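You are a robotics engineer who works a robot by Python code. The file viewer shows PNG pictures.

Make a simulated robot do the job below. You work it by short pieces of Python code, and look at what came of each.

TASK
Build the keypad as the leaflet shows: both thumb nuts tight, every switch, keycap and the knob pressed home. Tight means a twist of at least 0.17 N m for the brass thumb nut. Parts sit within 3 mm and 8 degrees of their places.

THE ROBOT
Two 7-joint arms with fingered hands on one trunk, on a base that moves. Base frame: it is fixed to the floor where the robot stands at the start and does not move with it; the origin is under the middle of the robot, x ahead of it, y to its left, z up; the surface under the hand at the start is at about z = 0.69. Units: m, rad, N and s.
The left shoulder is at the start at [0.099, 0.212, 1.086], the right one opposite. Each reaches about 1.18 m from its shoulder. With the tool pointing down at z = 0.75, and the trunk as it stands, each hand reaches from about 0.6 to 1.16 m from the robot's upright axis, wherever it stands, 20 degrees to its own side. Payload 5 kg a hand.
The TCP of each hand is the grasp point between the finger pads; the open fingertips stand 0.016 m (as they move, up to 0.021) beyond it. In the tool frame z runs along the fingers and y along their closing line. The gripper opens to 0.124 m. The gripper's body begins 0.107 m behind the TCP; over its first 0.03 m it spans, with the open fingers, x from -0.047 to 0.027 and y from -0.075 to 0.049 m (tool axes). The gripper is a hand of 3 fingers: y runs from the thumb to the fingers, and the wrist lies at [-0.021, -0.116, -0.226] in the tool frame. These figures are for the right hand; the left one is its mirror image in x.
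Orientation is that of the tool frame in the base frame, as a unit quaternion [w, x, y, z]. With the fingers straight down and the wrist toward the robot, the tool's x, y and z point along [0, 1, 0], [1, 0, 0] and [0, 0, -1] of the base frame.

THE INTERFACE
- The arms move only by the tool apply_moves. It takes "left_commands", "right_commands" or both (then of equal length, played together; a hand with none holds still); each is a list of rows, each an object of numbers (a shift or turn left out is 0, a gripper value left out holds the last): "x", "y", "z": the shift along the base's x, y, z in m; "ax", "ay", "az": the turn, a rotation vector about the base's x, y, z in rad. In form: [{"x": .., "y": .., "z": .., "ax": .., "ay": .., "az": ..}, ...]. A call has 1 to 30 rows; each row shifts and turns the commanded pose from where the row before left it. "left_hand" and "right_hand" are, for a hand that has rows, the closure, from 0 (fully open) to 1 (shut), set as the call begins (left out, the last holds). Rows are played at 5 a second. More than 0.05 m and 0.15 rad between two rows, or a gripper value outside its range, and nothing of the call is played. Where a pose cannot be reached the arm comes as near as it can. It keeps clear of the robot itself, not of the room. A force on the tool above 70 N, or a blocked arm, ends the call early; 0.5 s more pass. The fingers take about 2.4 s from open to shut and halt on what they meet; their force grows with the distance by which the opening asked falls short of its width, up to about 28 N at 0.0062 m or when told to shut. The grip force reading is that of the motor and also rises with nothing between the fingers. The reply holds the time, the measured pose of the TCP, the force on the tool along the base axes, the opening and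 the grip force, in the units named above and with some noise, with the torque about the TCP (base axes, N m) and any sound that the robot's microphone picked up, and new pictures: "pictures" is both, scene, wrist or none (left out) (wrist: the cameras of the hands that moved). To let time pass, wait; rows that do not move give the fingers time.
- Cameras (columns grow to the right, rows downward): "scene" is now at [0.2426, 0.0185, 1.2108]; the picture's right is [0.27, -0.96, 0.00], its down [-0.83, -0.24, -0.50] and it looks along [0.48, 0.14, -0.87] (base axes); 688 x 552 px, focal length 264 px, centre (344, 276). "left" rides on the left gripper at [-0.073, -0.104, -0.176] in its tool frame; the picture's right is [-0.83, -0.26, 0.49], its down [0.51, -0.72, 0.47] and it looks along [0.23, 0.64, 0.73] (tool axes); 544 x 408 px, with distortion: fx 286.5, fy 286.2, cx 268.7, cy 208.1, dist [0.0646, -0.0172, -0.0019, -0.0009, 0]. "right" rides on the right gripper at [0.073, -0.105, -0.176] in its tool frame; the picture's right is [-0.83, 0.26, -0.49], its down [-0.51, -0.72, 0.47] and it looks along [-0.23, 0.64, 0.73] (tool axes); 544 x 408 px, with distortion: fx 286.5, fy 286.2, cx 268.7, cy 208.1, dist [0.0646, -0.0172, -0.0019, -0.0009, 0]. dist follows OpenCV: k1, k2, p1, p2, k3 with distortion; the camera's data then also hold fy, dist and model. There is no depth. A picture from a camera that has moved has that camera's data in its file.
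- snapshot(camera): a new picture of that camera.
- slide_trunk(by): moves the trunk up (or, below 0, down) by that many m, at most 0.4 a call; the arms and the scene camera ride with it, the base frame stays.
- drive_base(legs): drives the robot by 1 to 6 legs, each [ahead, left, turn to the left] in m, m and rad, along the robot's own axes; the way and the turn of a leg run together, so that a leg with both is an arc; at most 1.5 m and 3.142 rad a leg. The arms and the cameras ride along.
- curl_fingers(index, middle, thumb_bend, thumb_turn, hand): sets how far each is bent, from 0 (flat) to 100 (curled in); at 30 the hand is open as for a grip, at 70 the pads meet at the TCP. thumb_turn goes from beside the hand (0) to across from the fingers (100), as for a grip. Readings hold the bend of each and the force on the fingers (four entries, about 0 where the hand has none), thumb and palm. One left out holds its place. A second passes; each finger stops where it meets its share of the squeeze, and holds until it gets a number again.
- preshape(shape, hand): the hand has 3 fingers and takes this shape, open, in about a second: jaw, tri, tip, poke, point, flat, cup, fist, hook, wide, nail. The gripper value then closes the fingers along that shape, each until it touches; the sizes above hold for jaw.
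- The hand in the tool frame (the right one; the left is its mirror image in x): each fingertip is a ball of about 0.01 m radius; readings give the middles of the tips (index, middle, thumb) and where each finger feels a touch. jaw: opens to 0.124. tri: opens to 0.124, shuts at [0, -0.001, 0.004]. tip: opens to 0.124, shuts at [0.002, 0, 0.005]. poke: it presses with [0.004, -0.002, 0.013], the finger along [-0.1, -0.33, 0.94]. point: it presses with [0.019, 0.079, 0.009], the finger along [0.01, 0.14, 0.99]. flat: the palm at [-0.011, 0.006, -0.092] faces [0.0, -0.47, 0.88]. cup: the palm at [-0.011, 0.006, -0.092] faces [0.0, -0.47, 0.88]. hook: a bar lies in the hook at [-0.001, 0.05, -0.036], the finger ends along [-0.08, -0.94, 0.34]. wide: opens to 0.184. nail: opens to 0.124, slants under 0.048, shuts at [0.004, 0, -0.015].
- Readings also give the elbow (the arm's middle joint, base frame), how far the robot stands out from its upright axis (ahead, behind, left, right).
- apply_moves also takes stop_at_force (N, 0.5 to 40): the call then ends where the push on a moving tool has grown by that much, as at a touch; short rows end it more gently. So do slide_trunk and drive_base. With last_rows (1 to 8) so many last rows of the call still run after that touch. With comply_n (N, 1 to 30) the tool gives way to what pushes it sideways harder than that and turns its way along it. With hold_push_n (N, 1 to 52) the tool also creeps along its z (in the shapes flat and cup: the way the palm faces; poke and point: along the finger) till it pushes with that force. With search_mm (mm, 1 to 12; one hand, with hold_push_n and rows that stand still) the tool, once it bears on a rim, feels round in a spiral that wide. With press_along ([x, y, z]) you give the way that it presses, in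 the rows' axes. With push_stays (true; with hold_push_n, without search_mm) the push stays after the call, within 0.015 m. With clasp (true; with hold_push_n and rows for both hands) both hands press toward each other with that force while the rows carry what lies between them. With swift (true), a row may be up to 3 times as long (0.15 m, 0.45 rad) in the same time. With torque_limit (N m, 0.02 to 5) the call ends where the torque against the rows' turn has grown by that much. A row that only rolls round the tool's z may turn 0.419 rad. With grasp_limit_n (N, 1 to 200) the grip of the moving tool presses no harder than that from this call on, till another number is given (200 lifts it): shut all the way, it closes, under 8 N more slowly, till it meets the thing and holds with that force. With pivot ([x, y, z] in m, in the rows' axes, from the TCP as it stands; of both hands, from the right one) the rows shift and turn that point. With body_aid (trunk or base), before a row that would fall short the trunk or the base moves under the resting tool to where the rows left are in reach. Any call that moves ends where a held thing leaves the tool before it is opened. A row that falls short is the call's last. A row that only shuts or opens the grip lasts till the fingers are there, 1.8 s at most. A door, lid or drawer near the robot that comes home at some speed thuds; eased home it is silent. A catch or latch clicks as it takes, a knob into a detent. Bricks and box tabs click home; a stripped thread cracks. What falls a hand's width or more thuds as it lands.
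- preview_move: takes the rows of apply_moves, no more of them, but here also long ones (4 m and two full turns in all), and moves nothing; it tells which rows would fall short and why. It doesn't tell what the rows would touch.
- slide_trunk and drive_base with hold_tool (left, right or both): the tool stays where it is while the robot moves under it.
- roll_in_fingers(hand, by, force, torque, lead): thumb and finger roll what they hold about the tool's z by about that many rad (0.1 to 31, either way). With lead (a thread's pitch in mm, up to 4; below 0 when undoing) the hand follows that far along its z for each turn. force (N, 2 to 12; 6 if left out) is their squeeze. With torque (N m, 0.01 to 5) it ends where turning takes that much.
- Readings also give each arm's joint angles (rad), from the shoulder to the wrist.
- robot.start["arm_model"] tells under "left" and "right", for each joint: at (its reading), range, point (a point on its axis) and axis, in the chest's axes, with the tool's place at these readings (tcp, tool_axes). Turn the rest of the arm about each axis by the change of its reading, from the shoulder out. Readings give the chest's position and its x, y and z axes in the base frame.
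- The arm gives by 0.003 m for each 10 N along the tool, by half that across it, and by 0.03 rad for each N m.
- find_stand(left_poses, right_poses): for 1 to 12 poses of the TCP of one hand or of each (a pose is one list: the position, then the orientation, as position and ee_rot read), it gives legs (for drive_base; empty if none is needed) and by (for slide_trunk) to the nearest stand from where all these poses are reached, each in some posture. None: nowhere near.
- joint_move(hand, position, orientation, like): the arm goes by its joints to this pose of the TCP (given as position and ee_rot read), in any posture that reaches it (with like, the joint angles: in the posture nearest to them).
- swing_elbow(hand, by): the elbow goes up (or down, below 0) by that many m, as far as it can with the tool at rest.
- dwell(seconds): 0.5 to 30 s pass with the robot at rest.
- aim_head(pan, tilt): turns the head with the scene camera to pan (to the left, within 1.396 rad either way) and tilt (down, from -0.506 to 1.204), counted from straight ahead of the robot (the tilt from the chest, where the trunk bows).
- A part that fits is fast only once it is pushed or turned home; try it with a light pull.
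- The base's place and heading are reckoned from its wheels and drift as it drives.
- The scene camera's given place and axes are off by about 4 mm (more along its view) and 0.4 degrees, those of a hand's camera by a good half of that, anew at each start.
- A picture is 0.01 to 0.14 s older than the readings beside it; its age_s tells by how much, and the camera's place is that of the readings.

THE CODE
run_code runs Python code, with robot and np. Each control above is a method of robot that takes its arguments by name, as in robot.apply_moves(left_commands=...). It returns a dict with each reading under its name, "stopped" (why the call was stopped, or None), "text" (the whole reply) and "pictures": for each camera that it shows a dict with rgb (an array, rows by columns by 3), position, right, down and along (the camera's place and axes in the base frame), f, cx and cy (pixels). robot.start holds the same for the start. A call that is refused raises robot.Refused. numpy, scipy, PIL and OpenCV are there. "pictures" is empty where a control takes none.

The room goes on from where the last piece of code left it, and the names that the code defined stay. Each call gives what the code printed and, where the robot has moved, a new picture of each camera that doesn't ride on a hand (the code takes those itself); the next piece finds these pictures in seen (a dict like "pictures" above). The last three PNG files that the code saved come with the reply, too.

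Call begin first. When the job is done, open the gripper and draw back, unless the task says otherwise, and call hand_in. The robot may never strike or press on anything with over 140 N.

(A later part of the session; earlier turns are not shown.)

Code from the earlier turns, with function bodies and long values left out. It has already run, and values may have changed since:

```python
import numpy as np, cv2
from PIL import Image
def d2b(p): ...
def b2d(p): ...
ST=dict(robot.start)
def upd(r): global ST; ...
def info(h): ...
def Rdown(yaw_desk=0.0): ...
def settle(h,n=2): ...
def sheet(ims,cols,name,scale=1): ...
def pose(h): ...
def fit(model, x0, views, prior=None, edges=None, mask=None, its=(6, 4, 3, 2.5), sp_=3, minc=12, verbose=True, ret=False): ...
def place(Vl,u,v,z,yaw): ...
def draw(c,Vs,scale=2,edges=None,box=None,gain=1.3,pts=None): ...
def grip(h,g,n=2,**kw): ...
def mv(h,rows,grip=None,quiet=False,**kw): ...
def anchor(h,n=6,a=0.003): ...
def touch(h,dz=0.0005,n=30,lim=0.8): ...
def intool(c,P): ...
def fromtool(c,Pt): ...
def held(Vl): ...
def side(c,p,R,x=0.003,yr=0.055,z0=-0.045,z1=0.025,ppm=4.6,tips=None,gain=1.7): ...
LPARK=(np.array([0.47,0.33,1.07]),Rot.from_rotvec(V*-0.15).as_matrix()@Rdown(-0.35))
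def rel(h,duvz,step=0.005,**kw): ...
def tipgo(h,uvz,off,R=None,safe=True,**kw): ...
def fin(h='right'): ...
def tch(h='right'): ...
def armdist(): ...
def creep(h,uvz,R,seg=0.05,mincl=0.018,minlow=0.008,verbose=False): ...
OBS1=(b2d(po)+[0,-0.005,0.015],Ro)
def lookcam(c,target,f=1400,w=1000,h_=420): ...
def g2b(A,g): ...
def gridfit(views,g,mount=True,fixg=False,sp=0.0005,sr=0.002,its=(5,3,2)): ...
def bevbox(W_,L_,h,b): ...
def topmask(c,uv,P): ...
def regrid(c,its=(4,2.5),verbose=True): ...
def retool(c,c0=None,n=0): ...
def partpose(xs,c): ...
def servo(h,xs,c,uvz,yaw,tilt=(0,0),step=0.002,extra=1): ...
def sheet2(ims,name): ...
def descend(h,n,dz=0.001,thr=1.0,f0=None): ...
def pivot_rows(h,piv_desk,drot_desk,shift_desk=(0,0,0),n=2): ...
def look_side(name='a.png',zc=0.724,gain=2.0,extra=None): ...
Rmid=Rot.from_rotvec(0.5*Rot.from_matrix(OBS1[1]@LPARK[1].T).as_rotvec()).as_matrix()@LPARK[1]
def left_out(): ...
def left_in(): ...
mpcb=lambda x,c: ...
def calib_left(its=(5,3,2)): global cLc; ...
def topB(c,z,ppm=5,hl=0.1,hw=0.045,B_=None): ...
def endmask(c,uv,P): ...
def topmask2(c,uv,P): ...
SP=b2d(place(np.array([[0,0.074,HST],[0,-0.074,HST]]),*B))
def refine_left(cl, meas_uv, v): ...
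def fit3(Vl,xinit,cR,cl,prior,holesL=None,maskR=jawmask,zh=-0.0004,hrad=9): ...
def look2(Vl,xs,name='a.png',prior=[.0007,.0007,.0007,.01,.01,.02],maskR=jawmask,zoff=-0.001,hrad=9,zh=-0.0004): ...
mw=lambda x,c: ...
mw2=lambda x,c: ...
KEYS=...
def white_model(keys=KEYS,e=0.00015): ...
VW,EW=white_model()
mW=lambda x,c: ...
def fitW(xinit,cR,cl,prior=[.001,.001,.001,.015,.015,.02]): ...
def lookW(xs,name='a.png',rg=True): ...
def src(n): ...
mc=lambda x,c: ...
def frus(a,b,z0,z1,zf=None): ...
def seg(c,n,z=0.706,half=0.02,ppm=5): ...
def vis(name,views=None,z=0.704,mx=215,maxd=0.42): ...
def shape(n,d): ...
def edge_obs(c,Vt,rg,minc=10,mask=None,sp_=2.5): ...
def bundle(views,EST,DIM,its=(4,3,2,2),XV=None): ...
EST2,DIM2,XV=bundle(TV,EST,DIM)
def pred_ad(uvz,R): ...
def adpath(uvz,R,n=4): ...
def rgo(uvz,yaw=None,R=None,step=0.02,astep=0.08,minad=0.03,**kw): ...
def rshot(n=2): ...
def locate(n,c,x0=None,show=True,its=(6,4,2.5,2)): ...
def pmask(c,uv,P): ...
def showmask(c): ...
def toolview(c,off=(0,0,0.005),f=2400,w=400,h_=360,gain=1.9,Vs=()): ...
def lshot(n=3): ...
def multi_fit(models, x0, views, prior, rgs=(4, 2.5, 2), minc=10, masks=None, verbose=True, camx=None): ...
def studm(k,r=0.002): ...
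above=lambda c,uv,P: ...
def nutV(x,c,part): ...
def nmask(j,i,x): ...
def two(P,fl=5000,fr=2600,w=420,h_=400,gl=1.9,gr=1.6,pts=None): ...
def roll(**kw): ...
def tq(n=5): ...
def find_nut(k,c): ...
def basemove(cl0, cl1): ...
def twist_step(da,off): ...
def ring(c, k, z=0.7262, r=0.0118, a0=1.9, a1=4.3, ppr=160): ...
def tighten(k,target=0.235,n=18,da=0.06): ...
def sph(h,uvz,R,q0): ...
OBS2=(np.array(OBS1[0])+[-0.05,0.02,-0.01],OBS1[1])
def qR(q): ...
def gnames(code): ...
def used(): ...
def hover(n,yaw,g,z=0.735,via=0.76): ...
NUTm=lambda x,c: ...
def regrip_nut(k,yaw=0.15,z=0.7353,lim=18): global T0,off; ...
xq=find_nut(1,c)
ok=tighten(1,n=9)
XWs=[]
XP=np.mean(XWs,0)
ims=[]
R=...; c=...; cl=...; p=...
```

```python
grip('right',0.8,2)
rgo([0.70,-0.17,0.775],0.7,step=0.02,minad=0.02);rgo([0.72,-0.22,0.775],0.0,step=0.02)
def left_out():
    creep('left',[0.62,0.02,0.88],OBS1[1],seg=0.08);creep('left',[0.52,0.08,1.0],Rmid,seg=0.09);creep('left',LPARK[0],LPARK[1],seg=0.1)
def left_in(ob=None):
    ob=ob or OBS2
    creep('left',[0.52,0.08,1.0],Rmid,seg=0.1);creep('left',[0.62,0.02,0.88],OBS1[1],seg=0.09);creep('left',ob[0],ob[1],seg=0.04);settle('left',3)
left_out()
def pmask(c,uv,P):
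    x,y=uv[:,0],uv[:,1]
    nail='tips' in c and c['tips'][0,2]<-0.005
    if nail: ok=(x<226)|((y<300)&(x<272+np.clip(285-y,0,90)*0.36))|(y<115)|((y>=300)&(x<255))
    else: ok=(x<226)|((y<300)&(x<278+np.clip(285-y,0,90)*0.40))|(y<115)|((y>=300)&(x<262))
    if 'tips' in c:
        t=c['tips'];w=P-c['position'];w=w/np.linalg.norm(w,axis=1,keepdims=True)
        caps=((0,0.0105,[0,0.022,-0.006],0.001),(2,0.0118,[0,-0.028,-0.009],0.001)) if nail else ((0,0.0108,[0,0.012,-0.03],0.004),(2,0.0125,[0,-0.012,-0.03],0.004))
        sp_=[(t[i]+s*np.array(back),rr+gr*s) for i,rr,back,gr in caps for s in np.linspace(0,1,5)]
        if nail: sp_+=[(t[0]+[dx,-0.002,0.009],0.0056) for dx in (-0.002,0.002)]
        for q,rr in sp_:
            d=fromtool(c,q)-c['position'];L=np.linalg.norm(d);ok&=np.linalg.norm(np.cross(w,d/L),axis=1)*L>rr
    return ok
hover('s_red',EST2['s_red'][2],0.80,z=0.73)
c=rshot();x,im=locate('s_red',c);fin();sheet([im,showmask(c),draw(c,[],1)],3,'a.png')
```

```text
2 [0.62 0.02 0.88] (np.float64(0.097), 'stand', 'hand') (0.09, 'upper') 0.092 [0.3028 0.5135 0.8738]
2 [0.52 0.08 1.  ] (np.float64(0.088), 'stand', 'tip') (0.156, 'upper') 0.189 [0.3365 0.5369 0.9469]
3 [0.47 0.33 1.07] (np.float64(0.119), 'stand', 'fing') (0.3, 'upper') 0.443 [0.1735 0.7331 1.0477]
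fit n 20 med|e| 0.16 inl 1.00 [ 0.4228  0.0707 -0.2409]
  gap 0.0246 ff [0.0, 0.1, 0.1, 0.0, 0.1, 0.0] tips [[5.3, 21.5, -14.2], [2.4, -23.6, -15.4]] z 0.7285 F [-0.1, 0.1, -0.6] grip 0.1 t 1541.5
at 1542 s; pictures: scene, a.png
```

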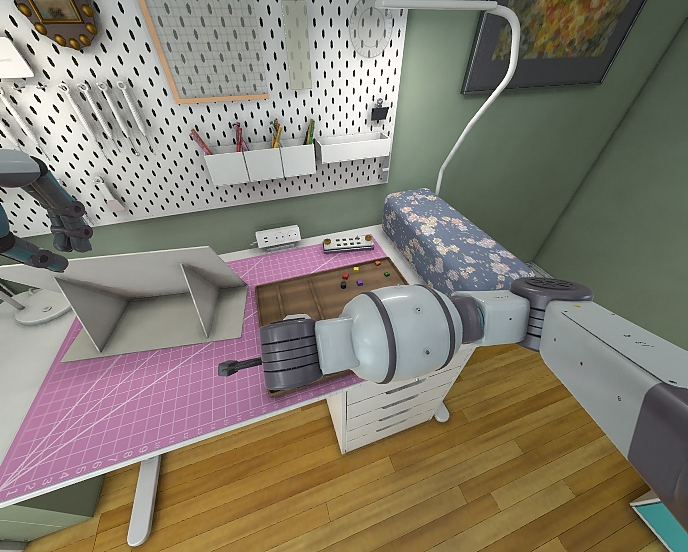

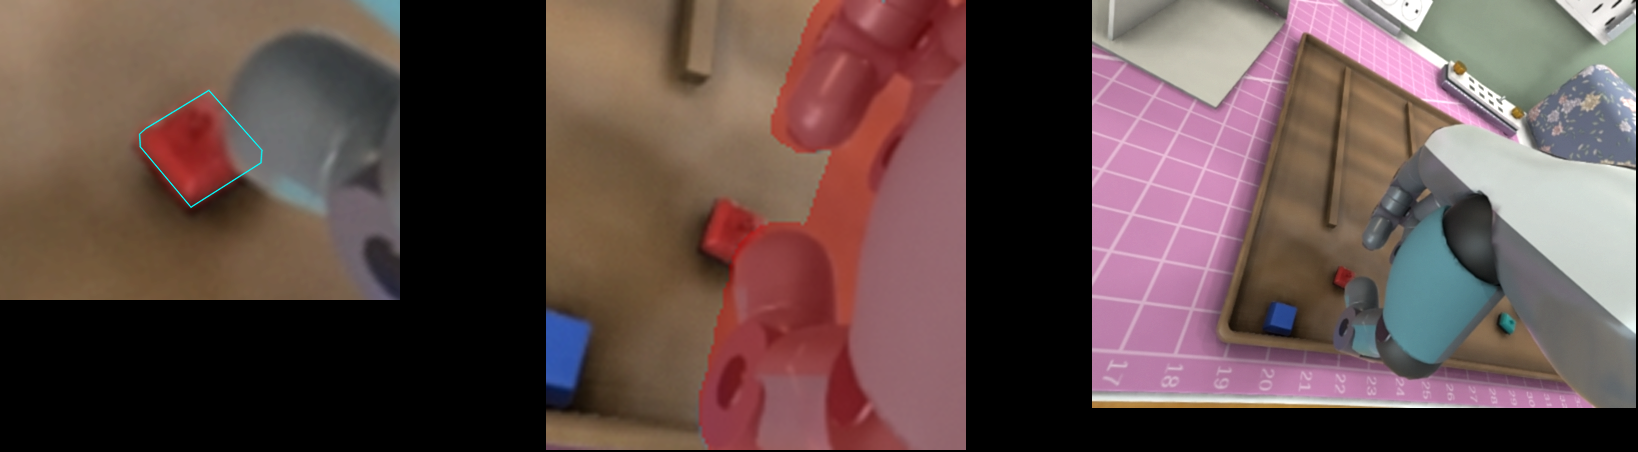

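```python
EST2['s_red']=x.copy()
grip('right',0.87,4)
rgo([0.457,0.036,0.73],x[2]);rgo([0.457,0.036,0.70],x[2],step=0.006);anchor('right',4,0.002);settle('right',2)
o=touch('right',0.0006,18,0.4);tch();fin()
o=touch('right',0.0005,3,1.5);tch()
rel('right',[0,0,0.03],0.01);grip('right',0.8,2)
tipgo('right',[x[0]+0.004,x[1],0.722],[0.002,0,0],R=Rdown(x[2]),step=0.01);anchor('right',4,0.002);settle('right',3)
c=rshot(3);x,im=locate('s_red',c,x)
tipgo('right',[x[0],x[1],0.712],[0.002,0,0],R=Rdown(x[2]),step=0.005);settle('right',3)
c2=rshot(3);x2,im2=locate('s_red',c2,x);fin();sheet([im,im2],2,'a.png',1.5)
```

```text
[(0.6947, 0.1), (0.6942, 0.2), (0.6936, 0.3), (0.693, 0.0), (0.6924, 0.8)] [0.7 0.1 0.  0.  0.  0.1]
   ['right_touch: [[0.0102, 0.012, -0.0054], -, -]']
  gap 0.0171 ff [0.7, 0.1, 0.0, 0.0, 0.0, 0.1] tips [[5.5, 17.9, -15.3], [3.0, -19.1, -16.0]] z 0.6925 F [0.1, -1.0, 0.9] grip 0.0 t 1555.2
[(0.6919, 0.9), (0.6914, 1.8)] [1.7 0.  0.1 0.  0.  0. ]
   ['right_touch: [[0.0102, 0.0125, -0.0051], -, -]']
fit n 17 med|e| 0.13 inl 1.00 [ 0.422   0.0716 -0.2701]
fit n 21 med|e| 0.13 inl 1.00 [ 0.4222  0.0715 -0.2629]
  gap 0.0232 ff [0.0, 0.0, 0.1, 0.0, 0.1, 0.1] tips [[5.1, 22.1, -13.8], [3.0, -23.0, -16.1]] z 0.7121 F [0.2, -0.2, -0.1] grip 0.1 t 1564.0
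at 1564 s; pictures: scene, a.png
```

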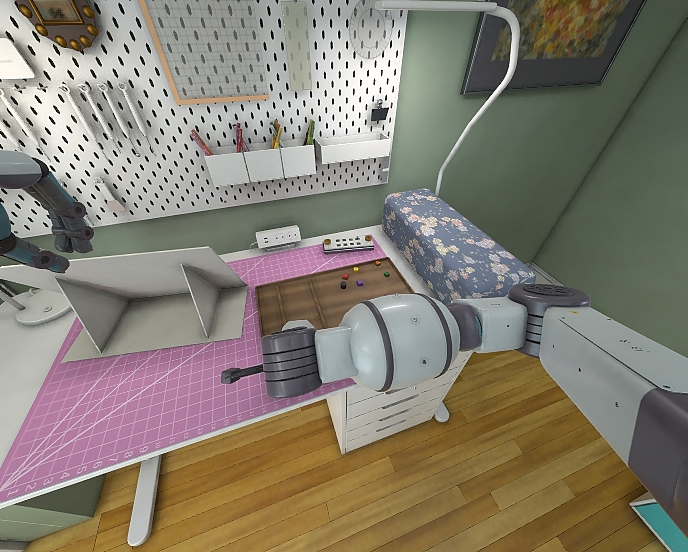

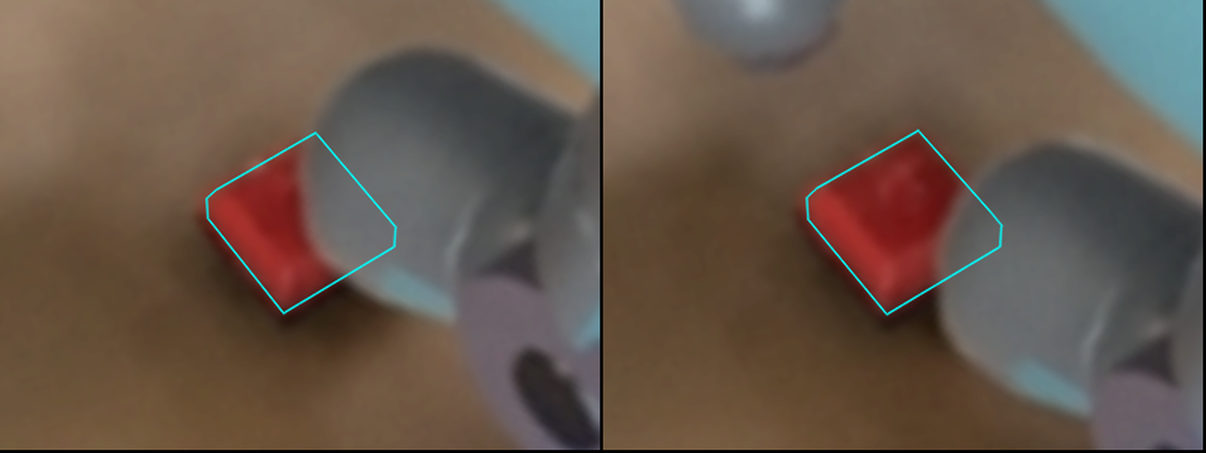

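```python
ZN=0.6927
tipgo('right',[x2[0],x2[1],0.704],[0.0035,-0.0003,0],R=Rdown(x2[2]),step=0.004);settle('right',1)
descend('right',6,0.00097,0.4);settle('right',2);print(b2d(pose('right')[0]))
c3=rshot(3);x3,im3=locate('s_red',c3,x2);print(intool(c3,d2b([x3[0],x3[1],0.698]))*1000)
for i in range(3):
    r=grip('right',1.0,5,grasp_limit_n=4);fin();tch()
c4=rshot(3);sheet([toolview(c3,(0.0035,0,-0.008),f=3000),toolview(c4,(0.0035,0,-0.008),f=3000)],2,'a.png',1.5)
```

```text
change at step 5
[([0.0, 0.0, 0.0], 0.0), ([0.1, 0.1, 0.0], -0.2), ([0.1, 0.1, 0.0], -0.3), ([0.0, 0.0, 0.0], 0.3), ([0.1, 0.1, 0.0], -0.2), ([0.0, 0.0, 0.5], -0.1)]
[0.4216 0.068  0.6979]
fit n 20 med|e| 0.06 inl 1.00 [ 0.4225  0.071  -0.2503]
[ 3.2185  0.0958 -0.0688]
  gap 0.0065 ff [4.9, 0.0, 0.0, 0.1, 4.7, 0.0] tips [[5.8, 11.8, -13.9], [2.8, -18.6, -16.5]] z 0.698 F [0.2, -0.3, 0.7] grip 3.9 t 1571.2
   ['right_touch: [[0.0012, 0.0039, -0.0061], -, [-0.0012, -0.0103, -0.0057]]']
  gap 0.0065 ff [4.8, 0.1, 0.1, 0.1, 4.8, 0.0] tips [[5.8, 11.8, -13.9], [2.8, -18.6, -16.5]] z 0.698 F [0.2, -1.5, 0.9] grip 3.8 t 1572.3
   ['right_touch: [[0.0016, 0.0038, -0.0057], -, [-0.0023, -0.0101, -0.0062]]']
  gap 0.0065 ff [4.8, 0.0, 0.0, 0.0, 4.7, 0.0] tips [[5.8, 11.8, -13.9], [2.8, -18.6, -16.5]] z 0.698 F [0.0, 0.0, 1.5] grip 3.6 t 1573.4
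   ['right_touch: [[0.0004, 0.004, -0.0059], -, [-0.0023, -0.0096, -0.0061]]']
at 1573 s; pictures: scene, a.png
```

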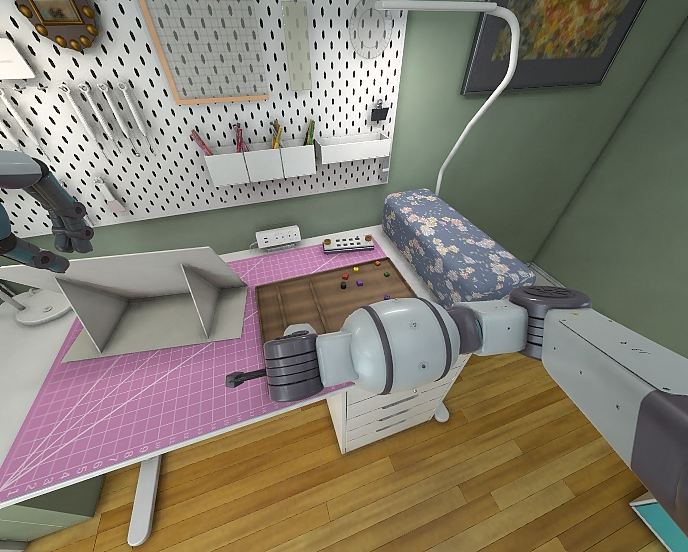

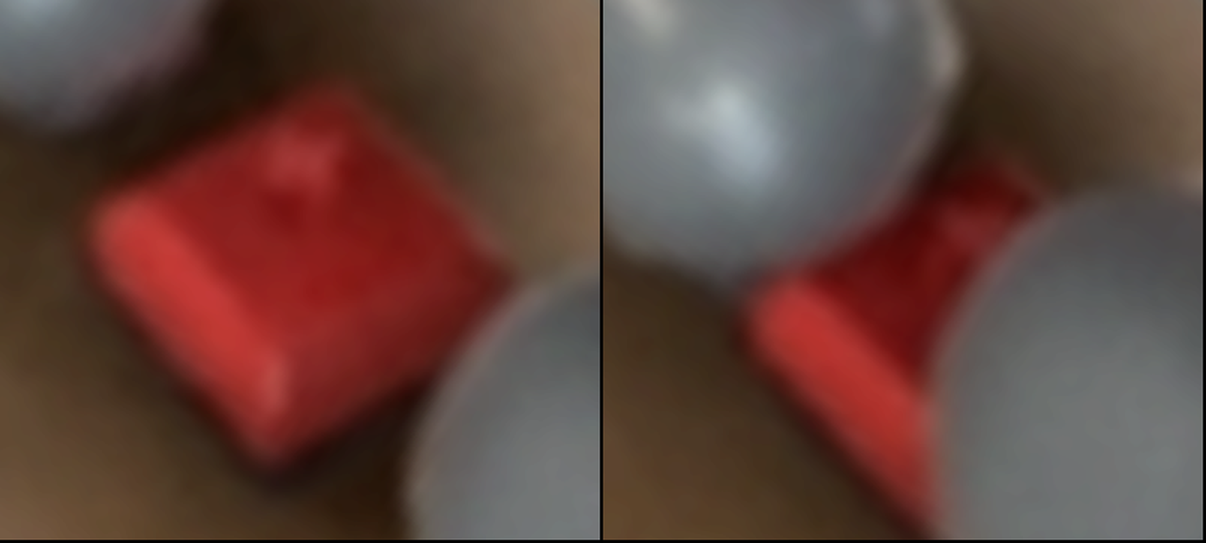

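```python
rel('right',[0,0,0.003],0.0015);settle('right',2);fin();tch();ca=rshot(3)
upd(robot.dwell(seconds=5));fin();tch();cb=rshot(3)
mv('right',[dict(y=0.003),dict(y=-0.003)]*3+[dict(z=0)]*3);fin();tch();cc=rshot(3)
tv=lambda c:toolview(c,(0.0035,-0.002,-0.007),f=2600,w=400,h_=400)
sheet([tv(c4),tv(ca),tv(cb),tv(cc)],4,'a.png')
```

```text
gap 0.0059 ff [4.7, 0.0, 0.0, 0.1, 4.6, 0.0] tips [[5.8, 11.8, -13.9], [2.8, -18.6, -16.5]] z 0.7001 F [0.0, 0.4, 0.0] grip 3.5 t 1574.5
   ['right_touch: [[-0.0009, 0.0034, -0.0059], -, [-0.0025, -0.01, -0.0061]]']
  gap 0.0059 ff [4.6, 0.0, 0.1, 0.0, 4.6, 0.0] tips [[5.8, 11.8, -13.9], [2.8, -18.6, -16.5]] z 0.7 F [0.0, -0.9, -0.3] grip 4.4 t 1579.5
   ['right_touch: [[-0.0009, 0.0034, -0.0059], -, [-0.0025, -0.01, -0.0061]]']
  gap 0.0059 ff [4.6, 0.1, 0.0, 0.1, 4.6, 0.0] tips [[5.8, 11.8, -13.9], [2.8, -18.6, -16.5]] z 0.7004 F [0.1, 0.1, -0.2] grip 4.3 t 1581.4
   ['right_touch: [[0.0001, 0.0046, -0.0054], -, [-0.0022, -0.0102, -0.0059]]']
at 1581 s; pictures: scene, a.png
```

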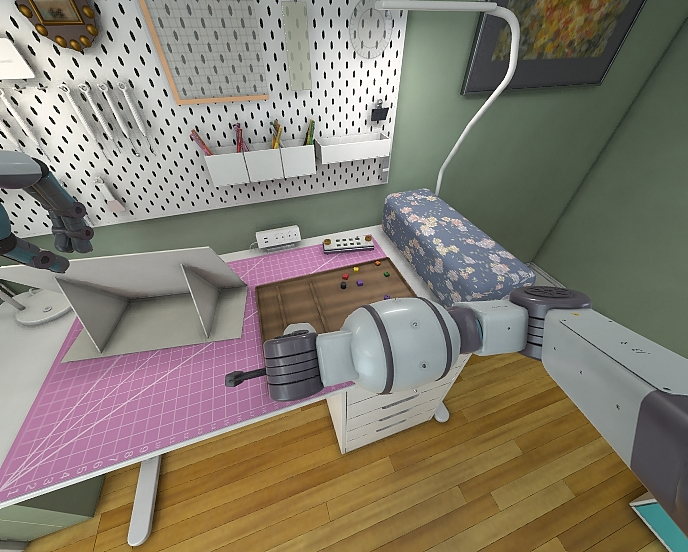

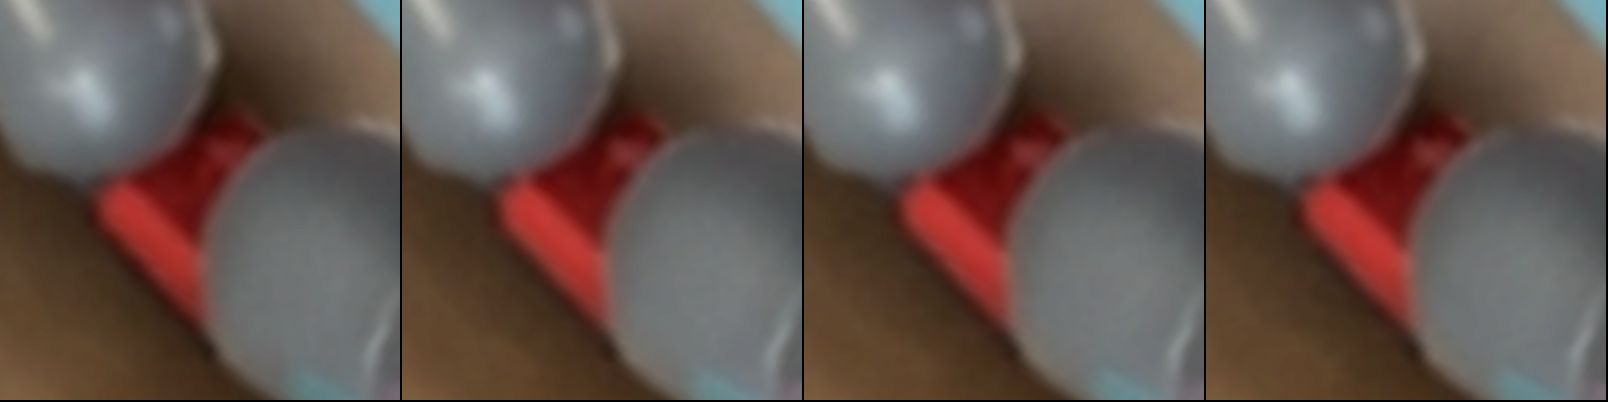

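```python
def holding(th=1.5):
    ff=ST['right_finger forces']
    if not(ff[0]>th and ff[4]>th): raise RuntimeError(f'lost grip {ff}')
rel('right',[0,0,0.04],0.008);holding()
rgo([0.52,-0.04,0.745],-0.1,step=0.015);holding();rgo([0.62,-0.14,0.75],0.0,step=0.015);holding();rgo([0.70,-0.22,0.76],0.1,step=0.015);holding();cd=rshot(2)
left_in();anchor('left',4,0.002);settle('left',3);calib_left();holding()
rgo([0.69,-0.13,0.77],0.95,step=0.015,astep=0.06,minad=0.02);anchor('right',4,0.002);settle('right',2);fin();tch()
cl=lshot(5);p,R=pose('right');t=np.array(ST['right_fingertips']);ce=rshot(3)
sheet([side(cl,p,R,x=0.0035,yr=0.03,z0=-0.028,z1=0.008,ppm=14,tips=t[[0,2]],gain=2.0),tv(cd),tv(ce)],3,'a.png');print((cl['position']-p)@R)
```

```text
3 [0.52 0.08 1.  ] (np.float64(0.088), 'stand', 'tip') (0.158, 'upper') 0.194 [0.3399 0.5359 0.9471]
2 [0.62 0.02 0.88] (np.float64(0.098), 'stand', 'hand') (0.089, 'upper') 0.097 [0.3046 0.5128 0.8778]
4 [0.7115 0.0258 0.7808] (np.float64(0.041), 'stand', 'fore') (0.028, 'thumb') 0.137 [0.3005 0.498  0.8553]
left cal n 159 [-1.1  2.4 -2.9 -1.5  0.3 -0.5] 0.07840224441592886
  gap 0.0059 ff [4.5, 0.0, 0.0, 0.1, 4.5, 0.0] tips [[5.8, 11.8, -13.9], [2.8, -18.6, -16.5]] z 0.7697 F [0.2, 0.0, 0.5] grip 4.2 t 1608.0
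   ['right_touch: [[-0.0002, 0.0035, -0.0062], -, [-0.0019, -0.0109, -0.0063]]']
[ 0.2361 -0.0073 -0.0142]
at 1608 s; pictures: scene
```

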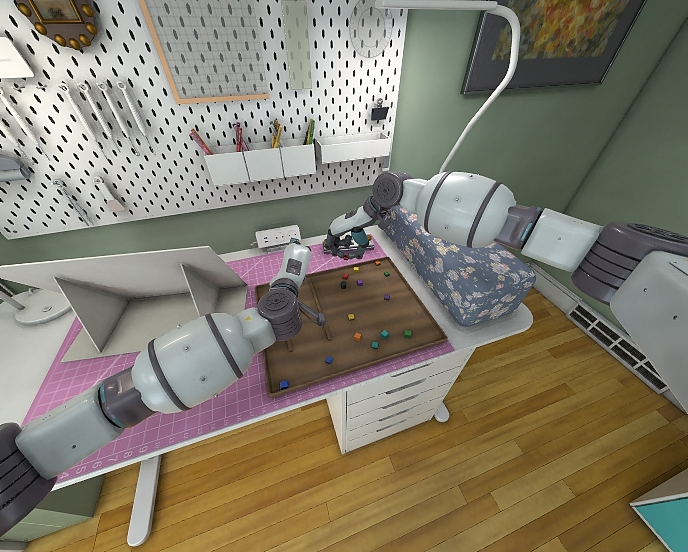

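```python
def save(rgb,name,scale=1,crop=None):
    im=Image.fromarray(np.asarray(rgb).astype(np.uint8))
    if crop: im=im.crop(crop)
    scale=min(scale,1900/max(im.size))
    if scale!=1: im=im.resize((int(im.width*scale),int(im.height*scale)),Image.LANCZOS)
    im.save(name)
save(side(cl,p,R,x=0.0035,yr=0.03,z0=-0.028,z1=0.008,ppm=16,tips=t[[0,2]],gain=2.0),'a.png');sheet([tv(cc),tv(cd),tv(ce)],3,'b.png')
```

```text
at 1608 s; pictures: a.png, b.png
```

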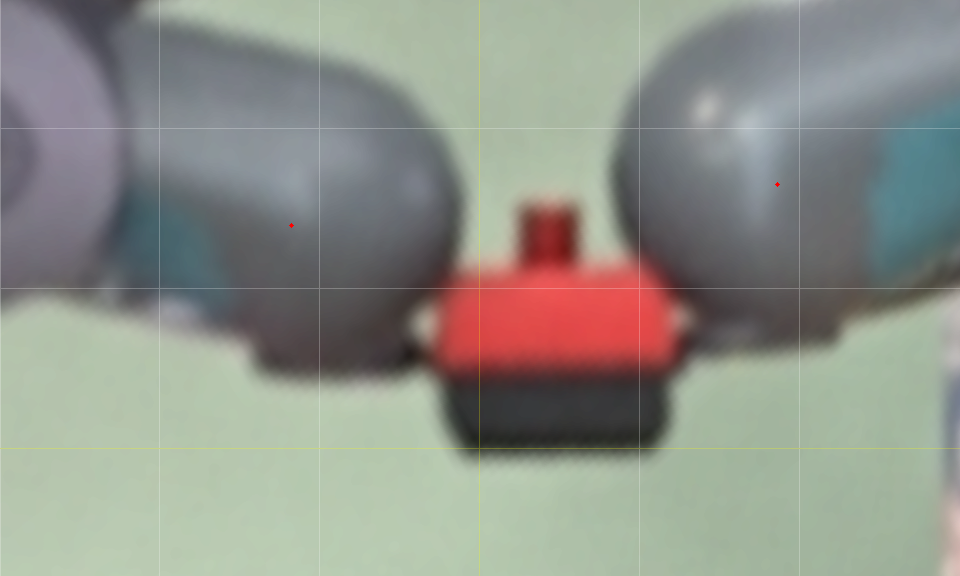

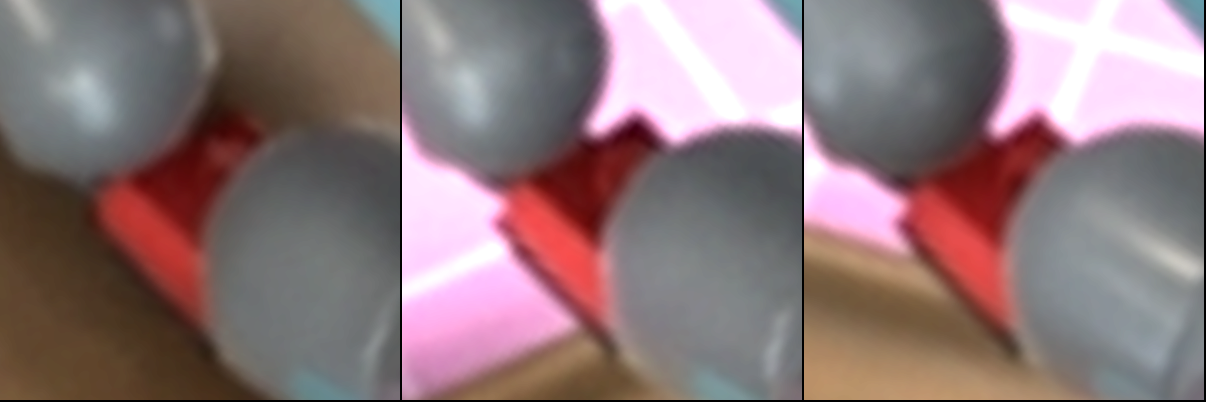

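```python
SWV=frus(0.0146,0.0122,0.0078,0.0117,0.0055)   # coloured part, z from the foot
SWF=frus(0.0120,0.0139,0.0,0.0025);SWF=np.vstack([SWF,frus(0.0139,0.0139,0.0025,0.0054)])
def heldfit(Vl,c,x0,pz=0.0002,pt=0.01,verbose=True,its=(4,2.5,2)):
    return fit(held(Vl),x0,[c],prior=[0.003,0.003,pz,pt,pt,0.1],mask=pmask,its=its,sp_=1.2,minc=10,verbose=verbose)
xs0=np.array([0.0032,-0.0034,0.0001,0,0,0]);ims=[]
for c in (cc,cd,ce):
    xs=heldfit(SWV,c,xs0);ims.append(toolview(c,(0.0035,-0.002,-0.007),f=2600,w=400,h_=400,Vs=[held(SWV)(xs,c)]))
def keypos(k,z=0.0,X=None):
    X=XP if X is None else X
    return b2d(place(np.array([[*KEYS[k],z]]),*X[:4])[0])
print(KEYS,keypos('red'))
rgo([0.76,-0.17,0.75],0.3,step=0.015,astep=0.06,minad=0.02);holding()
tipgo('right',keypos('red',0.022),xs[:3],R=Rdown(XP[3]),step=0.012,astep=0.06,mincl=0.008)
tipgo('right',keypos('red',0.006),xs[:3],R=Rdown(XP[3]),step=0.004,mincl=0.008);anchor('right',4,0.0015);settle('right',3);holding()
c=rshot(3);cl=lshot(3);xs=heldfit(SWV,c,xs)
ims.append(toolview(c,(0.0035,-0.002,-0.007),f=2600,w=400,h_=400,gain=1.3,Vs=[held(SWV)(xs,c)]));sheet(ims,4,'a.png')
sheet([draw(c,[mW(XP,c)],3,edges=EW,box=(80,130,330,340),gain=1.1),draw(lookcam(cl,d2b(keypos('red',0.008)),3500,750,630),[],1,gain=1.6)],2,'b.png');print(armdist());info('right')
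```

```text
fit n 15 med|e| 0.07 inl 1.00 [ 0.003  -0.0034  0.0001  0.0001 -0.     -0.0321]
fit n 20 med|e| 0.09 inl 1.00 [ 0.0042 -0.0057  0.0001  0.0002 -0.0003 -0.0501]
fit n 18 med|e| 0.22 inl 0.72 [ 0.0039 -0.0059  0.0001  0.0003  0.0002 -0.1122]
{'red': (0.014, 0.036), 'yellow': (0.014, 0.012), 'teal': (0.014, -0.012), 'purple': (-0.014, 0.036), 'orange': (-0.014, 0.012), 'green': (-0.014, -0.012), 'blue': (-0.014, -0.036)} [ 0.8523 -0.1546  0.719 ]
fit n 18 med|e| 0.34 inl 0.83 [ 0.0037 -0.006   0.0001  0.0008  0.001  -0.1705]
0.059
right t 1616.7 desk [ 0.8571 -0.1596  0.7255] base [0.8634 0.1213 0.7255] F [0.2, 0.2, -0.3] gap 0.0059 ff [4.6, 0.0, 0.0, 0.0, 4.5, 0.0] elbow [ 0.3333 -0.3306  1.0085] q [1.852, 0.482, -1.395, 1.035, 0.864, -0.969, 0.812] (np.float64(0.013), 'wall', 'hand')
at 1617 s; pictures: scene, a.png, b.png
```

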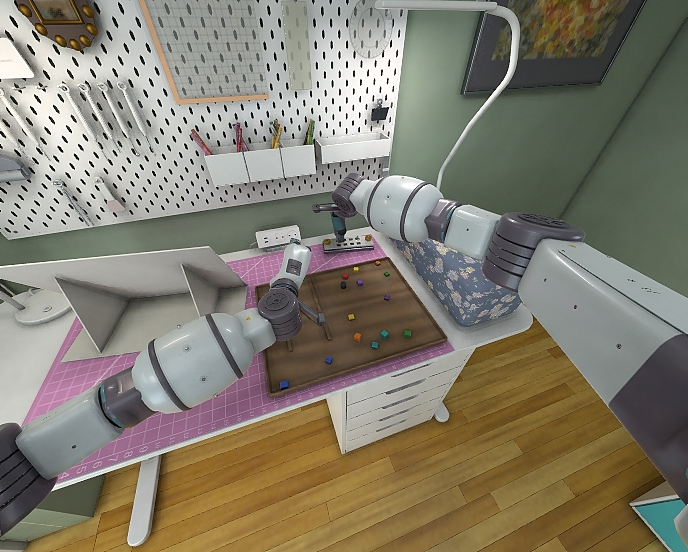

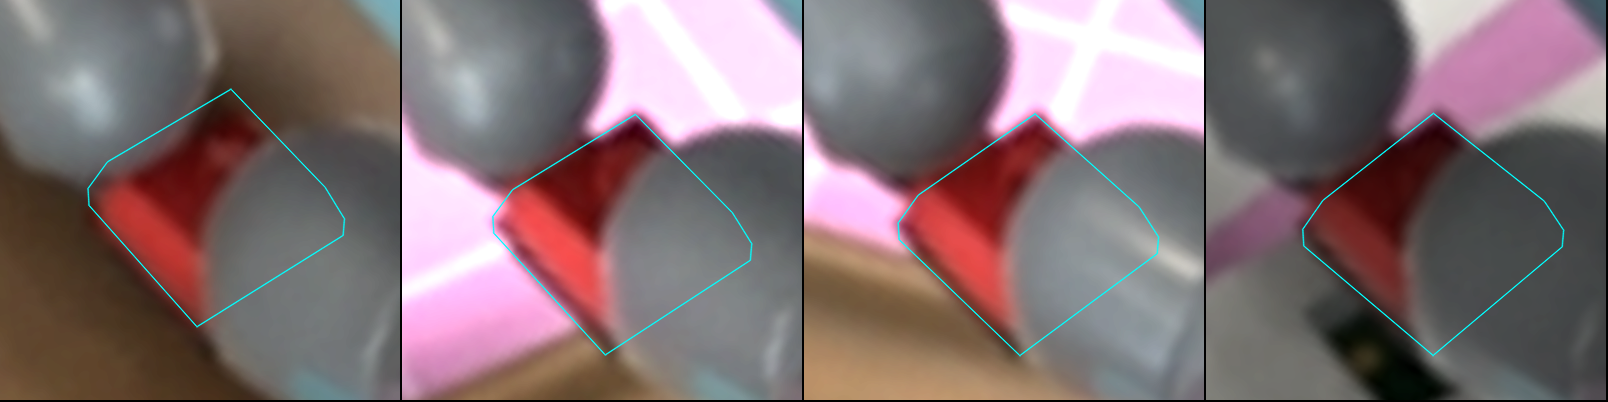

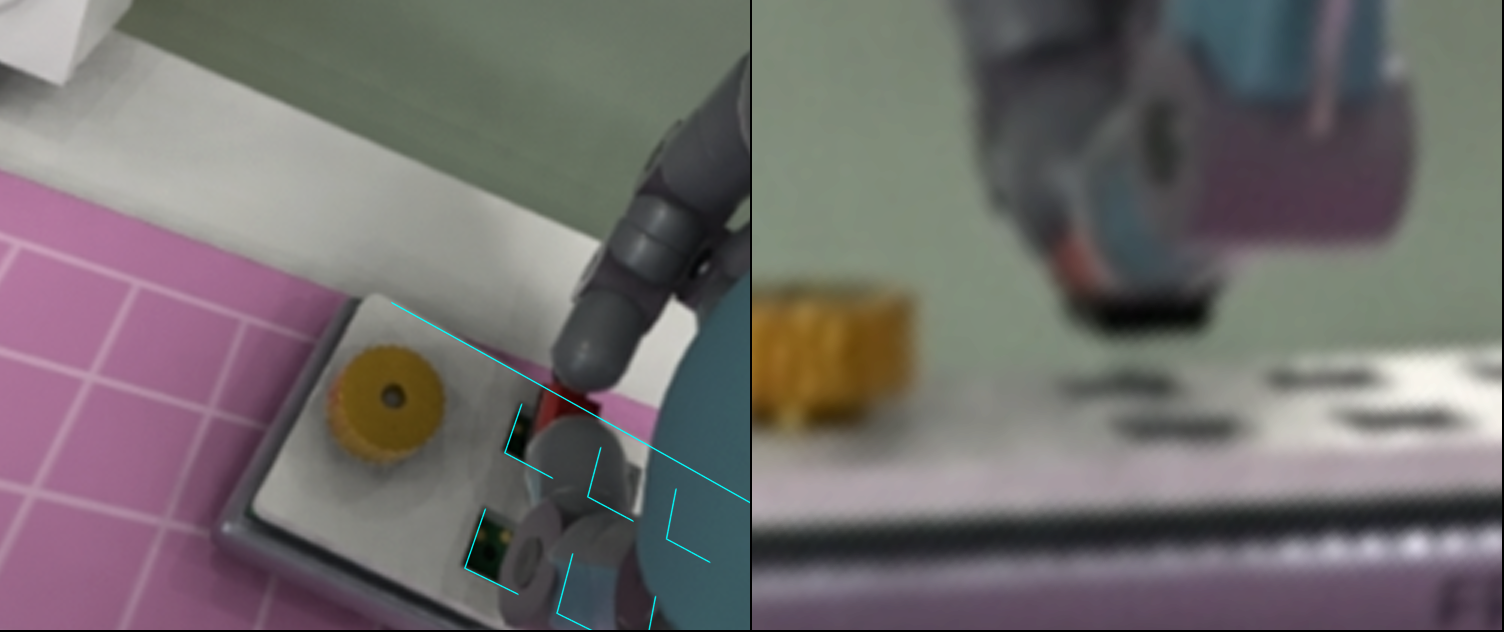

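```python
NUTS=[SP[0][:2]+[0.0003,-0.0005],SP[1][:2]+[-0.0002,0]]
def occl(c,P,Q,r):
    # True where the sight line to P passes within r of point Q in front of it
    w=P-c['position'];L=np.linalg.norm(w,axis=1);w=w/L[:,None];d=Q-c['position']
    return (np.linalg.norm(np.cross(w,d),axis=1)<r)&(np.linalg.norm(d)<L+r)
PLACED={}
def platemask(c,uv,P,held_=True):
    ok=pmask(c,uv,P)
    for s in NUTS: ok&=~occl(c,P,d2b([*s,0.727]),0.0145)
    if held_ and 'tool' in c: ok&=~occl(c,P,fromtool(c,[0.003,-0.002,-0.005]),0.014)
    if 'tips' in c and c['tips'][0,2]<-0.005:
        for dx in (-0.008,0.008): ok&=~occl(c,P,fromtool(c,c['tips'][2]+[dx,-0.029,-0.009]),0.0135)
    for k,h_ in PLACED.items(): ok&=~occl(c,P,d2b(keypos(k,h_/2)),0.012 if h_<0.012 else 0.016)
    return ok
VW2=VW
def EW2(c,Vt):
    E=EW(c,Vt);out=[]
    for a,b in E:
        m=(VW[a]+VW[b])/2
        if any(np.abs(m[:2]-KEYS[k]).max()<0.008 for k in PLACED): continue
        out.append((a,b))
    return out
def platefit(c,verbose=True):
    # the plate as this picture sees it (height and yaw held near the known ones)
    return fit(mW,XP,[c],edges=EW2,mask=platemask,prior=[0.003,0.003,0.0002,0.003],its=(4,2.5,2),sp_=2,verbose=verbose)
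X1=platefit(c);cg=regrid(c);X2=platefit(cg)
xs=np.array([0.0033,-0.0049,0.0,0,0,-0.04])
print('foot-hole',(b2d(fromtool(c,xs[:3]))-keypos('red',0,X1))*1000,(b2d(fromtool(cg,xs[:3]))-keypos('red',0,X2))*1000)
servo('right',xs,c,keypos('red',0.002,X1),X1[3],step=0.002,extra=3);holding()
c=rshot(3);cl=lshot(3);X1=platefit(c);print('foot-hole',(b2d(fromtool(c,xs[:3]))-keypos('red',0,X1))*1000)
def holeV(k,X=None): return place(np.array([[KEYS[k][0]+a*0.007,KEYS[k][1]+b*0.007,0] for a,b in ((1,1),(1,-1),(-1,-1),(-1,1))]),*(XP if X is None else X)[:4])
sheet([draw(c,[mW(X1,c)],4,edges=EW2,box=(150,200,310,340),gain=1.3),draw(lookcam(cl,d2b(keypos('red',0.004)),5000,750,560),[],1,gain=1.7)],2,'b.png')
```

```text
fit n 29 med|e| 0.08 inl 1.00 [ 0.8327 -0.1869  0.719  -0.1753]
  regrid n 106 tool shift [ 0.05 -0.47 -0.53] rot [-1.5  0.7  5.2]
fit n 31 med|e| 0.08 inl 1.00 [ 0.8324 -0.1872  0.719  -0.174 ]
foot-hole [ 0.1273 -1.6023  6.5251] [ 0.5284 -1.8596  6.0078]
  servo [-0.3   1.43 -4.53] [  1.9   0.3 -41.4]
fit n 21 med|e| 0.08 inl 1.00 [ 0.8327 -0.1877  0.719  -0.1743]
foot-hole [-0.0117  0.7374  1.9793]
at 1618 s; pictures: scene, b.png
```

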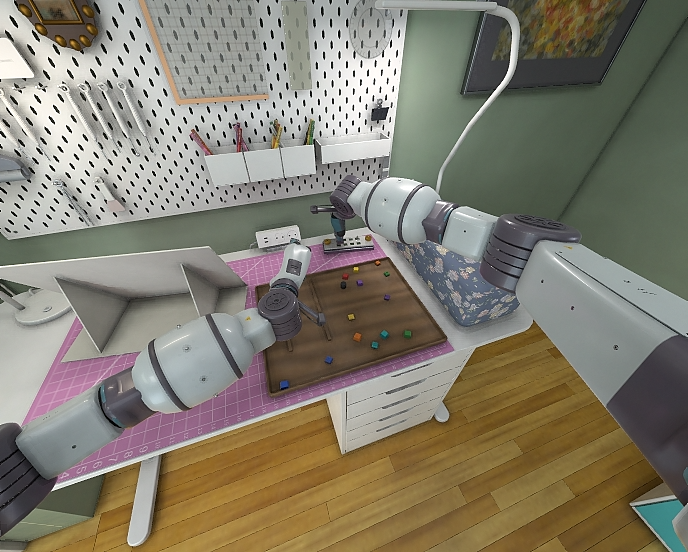

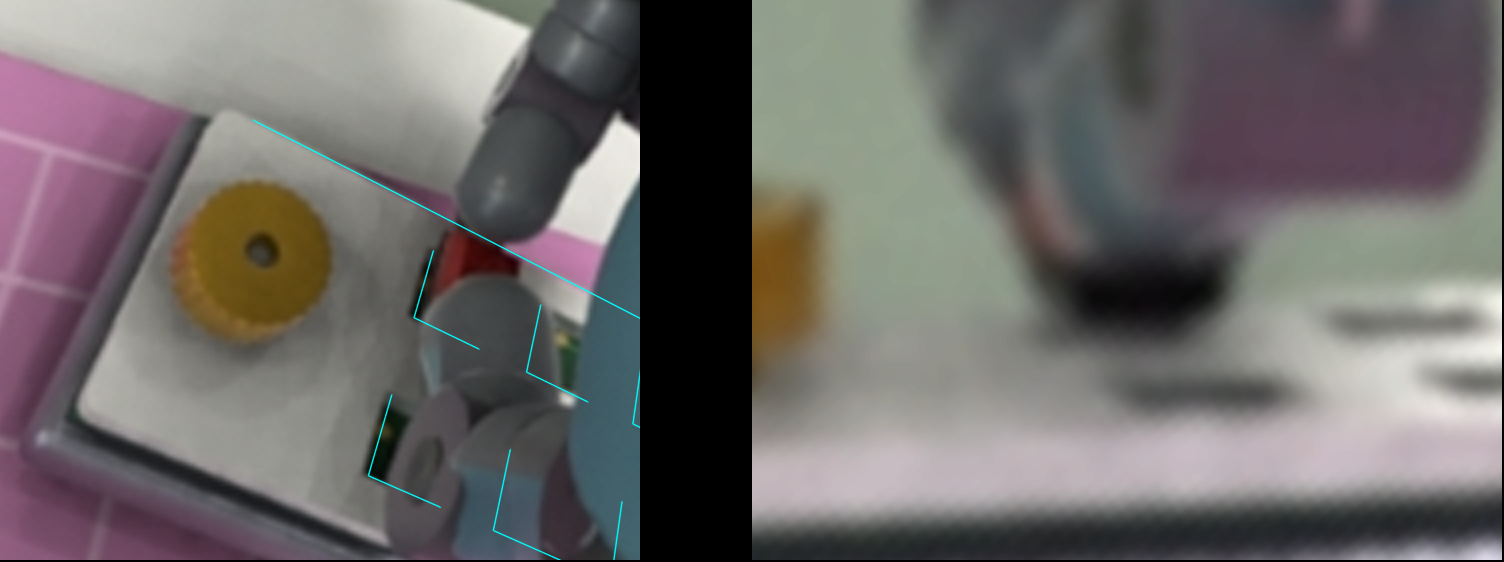

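```python
def stepdown(n,dz=0.0006,thr=1.5,lat=0.0,show=True):
    out=[]
    for k in range(n):
        r=mv('right',[dict(z=-dz)]+[dict(z=0)]*4);Fm=b2d(np.array(ST['right_mean force']));ff=np.array(ST['right_finger forces'])
        if show: print('  z %.4f'%pose('right')[0][2],Fm.round(1),ff[[0,4]])
        out.append(Fm)
        if r['stopped'] or Fm[2]>thr: break
    return np.array(out)
rel('right',[0,-0.0005,0]);o=stepdown(11,thr=2.0);tch()
c=rshot(3);cl=lshot(3)
sheet([draw(c,[],4,box=(150,200,310,340),gain=1.3),draw(lookcam(cl,d2b(keypos('red',0.004)),5000,750,560),[],1,gain=1.7)],2,'b.png')
```

```text
z 0.7204 [0.2 0.4 0.2] [4.6 4.5]
  z 0.7197 [-0.1  0.  -0.2] [4.7 4.4]
  z 0.7191 [ 0.2  0.1 -0.2] [4.5 4.6]
  z 0.7185 [-0.2  0.3  0.2] [4.1 4.1]
  z 0.7179 [-0.1  0.5  0.5] [4.2 4.3]
  z 0.7173 [-0.1  0.5 -0.1] [4.3 4.3]
  z 0.7167 [-0.2  0.2 -0.1] [4.4 4.4]
  z 0.7161 [0.2 0.3 0. ] [4.3 4.2]
  z 0.7156 [0.2 0.1 0.6] [4.5 4.3]
  z 0.7150 [0.4 0.4 1.9] [5.1 4.7]
  z 0.7144 [0.6 0.5 1.9] [5.  4.5]
   ['right_touch: [[-0.0001, 0.0038, -0.0061], -, [-0.0019, -0.0099, -0.0063]]']
at 1630 s; pictures: scene, b.png
```

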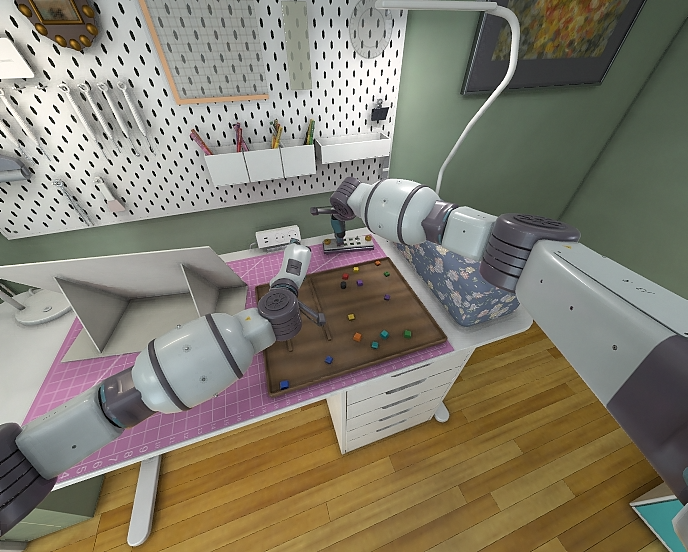

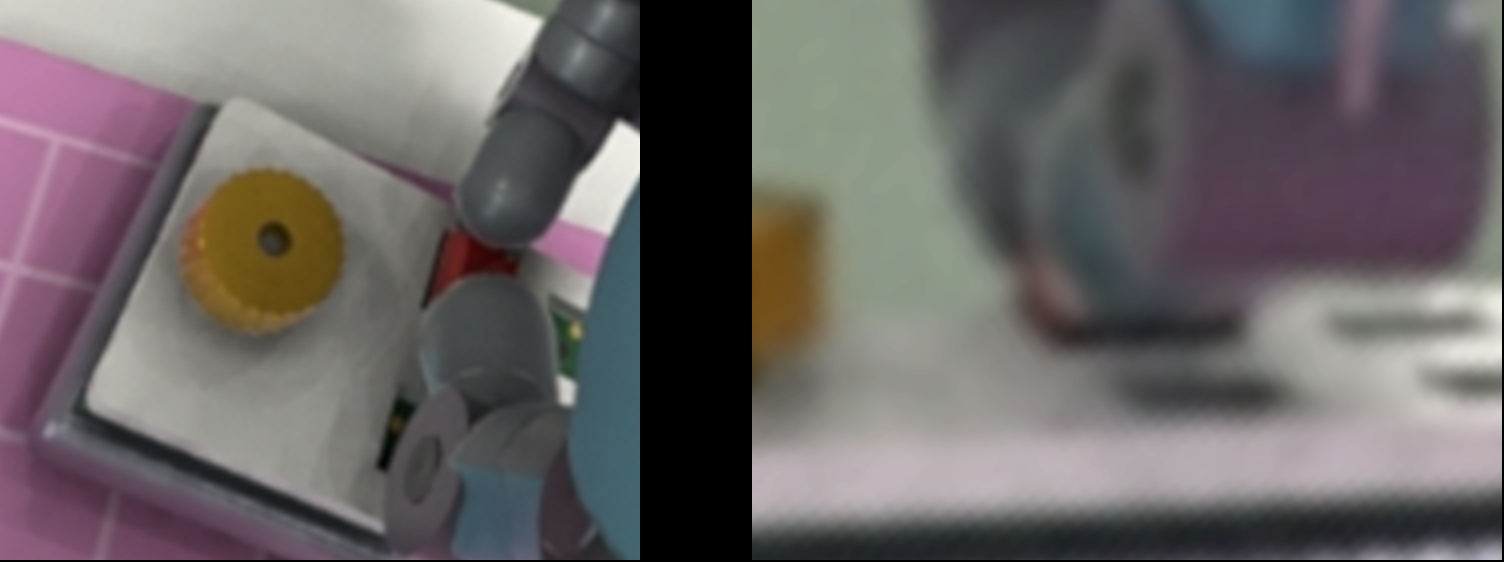

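```python
rel('right',[0,0,0.0005]);grip('right',0.82,6);fin();rel('right',[0,0,0.02],0.004);settle('right',2)
def keyview(k,z=0.006,name=None,fl=5000,fr=2600,w=480,h_=400,gl=1.7,gr=1.3):
    return two(keypos(k,z),fl,fr,w,h_,gl,gr)
rgo(keypos('red',0.024)+[-0.01,-0.03,0],XP[3],step=0.01,mincl=0.008);settle('right',2)
i0=keyview('red');sheet(i0,2,'a.png',1.3)
```

```text
gap 0.0231 ff [0.2, 0.0, 0.0, 0.0, 0.1, 0.0] tips [[5.7, 22.4, -13.7], [2.4, -22.0, -16.4]] z 0.7152 F [-0.2, -0.4, 0.5] grip 0.1 t 1632.9
at 1636 s; pictures: scene, a.png
```

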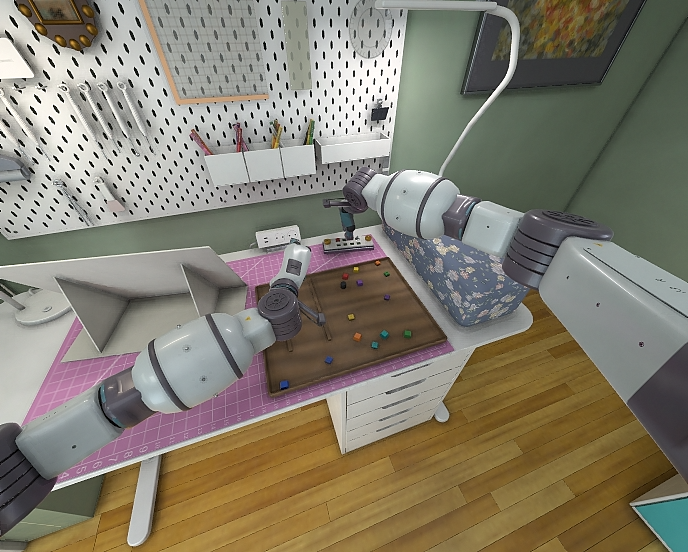

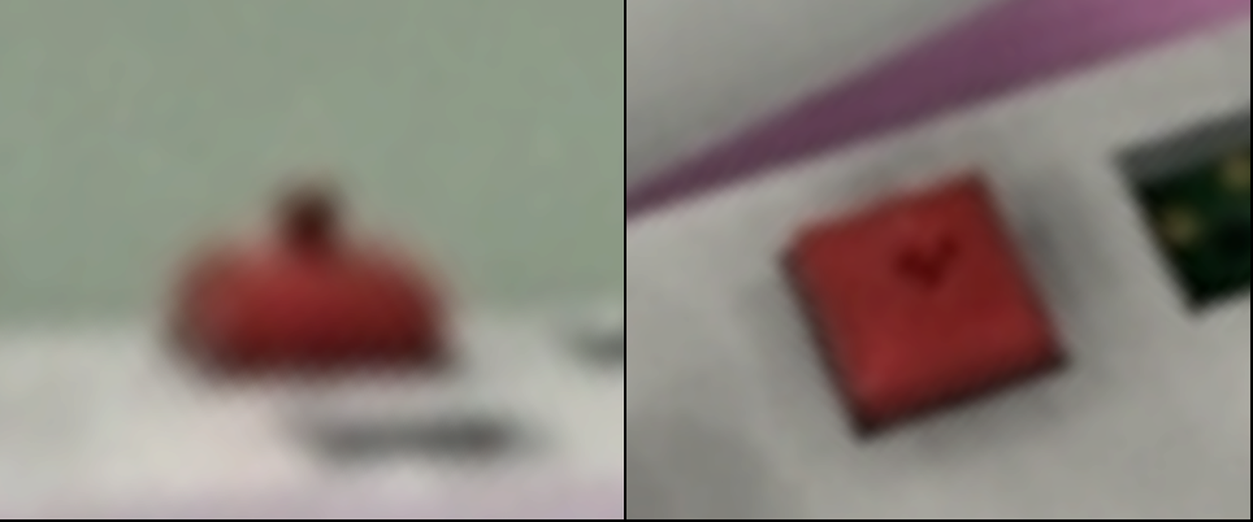

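```python
rgo(keypos('red',0.04)+[-0.01,-0.01,0],XP[3],step=0.01,mincl=0.008)
r=upd(robot.preshape(shape='poke',hand='right'));settle('right',3);print(ST['right_fingertips'],ST['right_bend'],ST['right_finger_gap'])
PK=np.array([0.004,-0.002,0.013])
tipgo('right',keypos('red',0.016),PK,R=Rdown(XP[3]),step=0.005,mincl=0.008);anchor('right',2,0.002);settle('right',3)
c=rshot(2);cl=lshot(3);p,R=pose('right')
sheet([draw(lookcam(cl,d2b(keypos('red',0.016)),3000,600,500),[],1,gain=1.7,pts=np.array([p+R@PK,p+R@np.array(ST['right_fingertips'][0])])),draw(lookcam(c,d2b(keypos('red',0.016)),1500,600,500),[],1,gain=1.4,pts=np.array([p+R@PK,p+R@np.array(ST['right_fingertips'][0])]))],2,'a.png');info('right')
```

```text
[[0.0052, 0.0008, 0.0038], [-0.0122, -0.0049, -0.0567], [0.0085, -0.0036, -0.0496]] [71.0, 93.0, 100.0, 100.0] 0.0
right t 1642.5 desk [ 0.8538 -0.1589  0.7478] base [0.86   0.1208 0.7478] F [0.3, 0.1, 0.1] gap 0.0 ff [0.0, 0.0, 0.0, 0.1, 0.0, 0.0] elbow [ 0.3308 -0.3377  1.0194] q [1.874, 0.499, -1.391, 1.072, 0.878, -1.002, 0.819] (np.float64(0.012), 'peg', 'hand')
at 1643 s; pictures: scene, a.png
```

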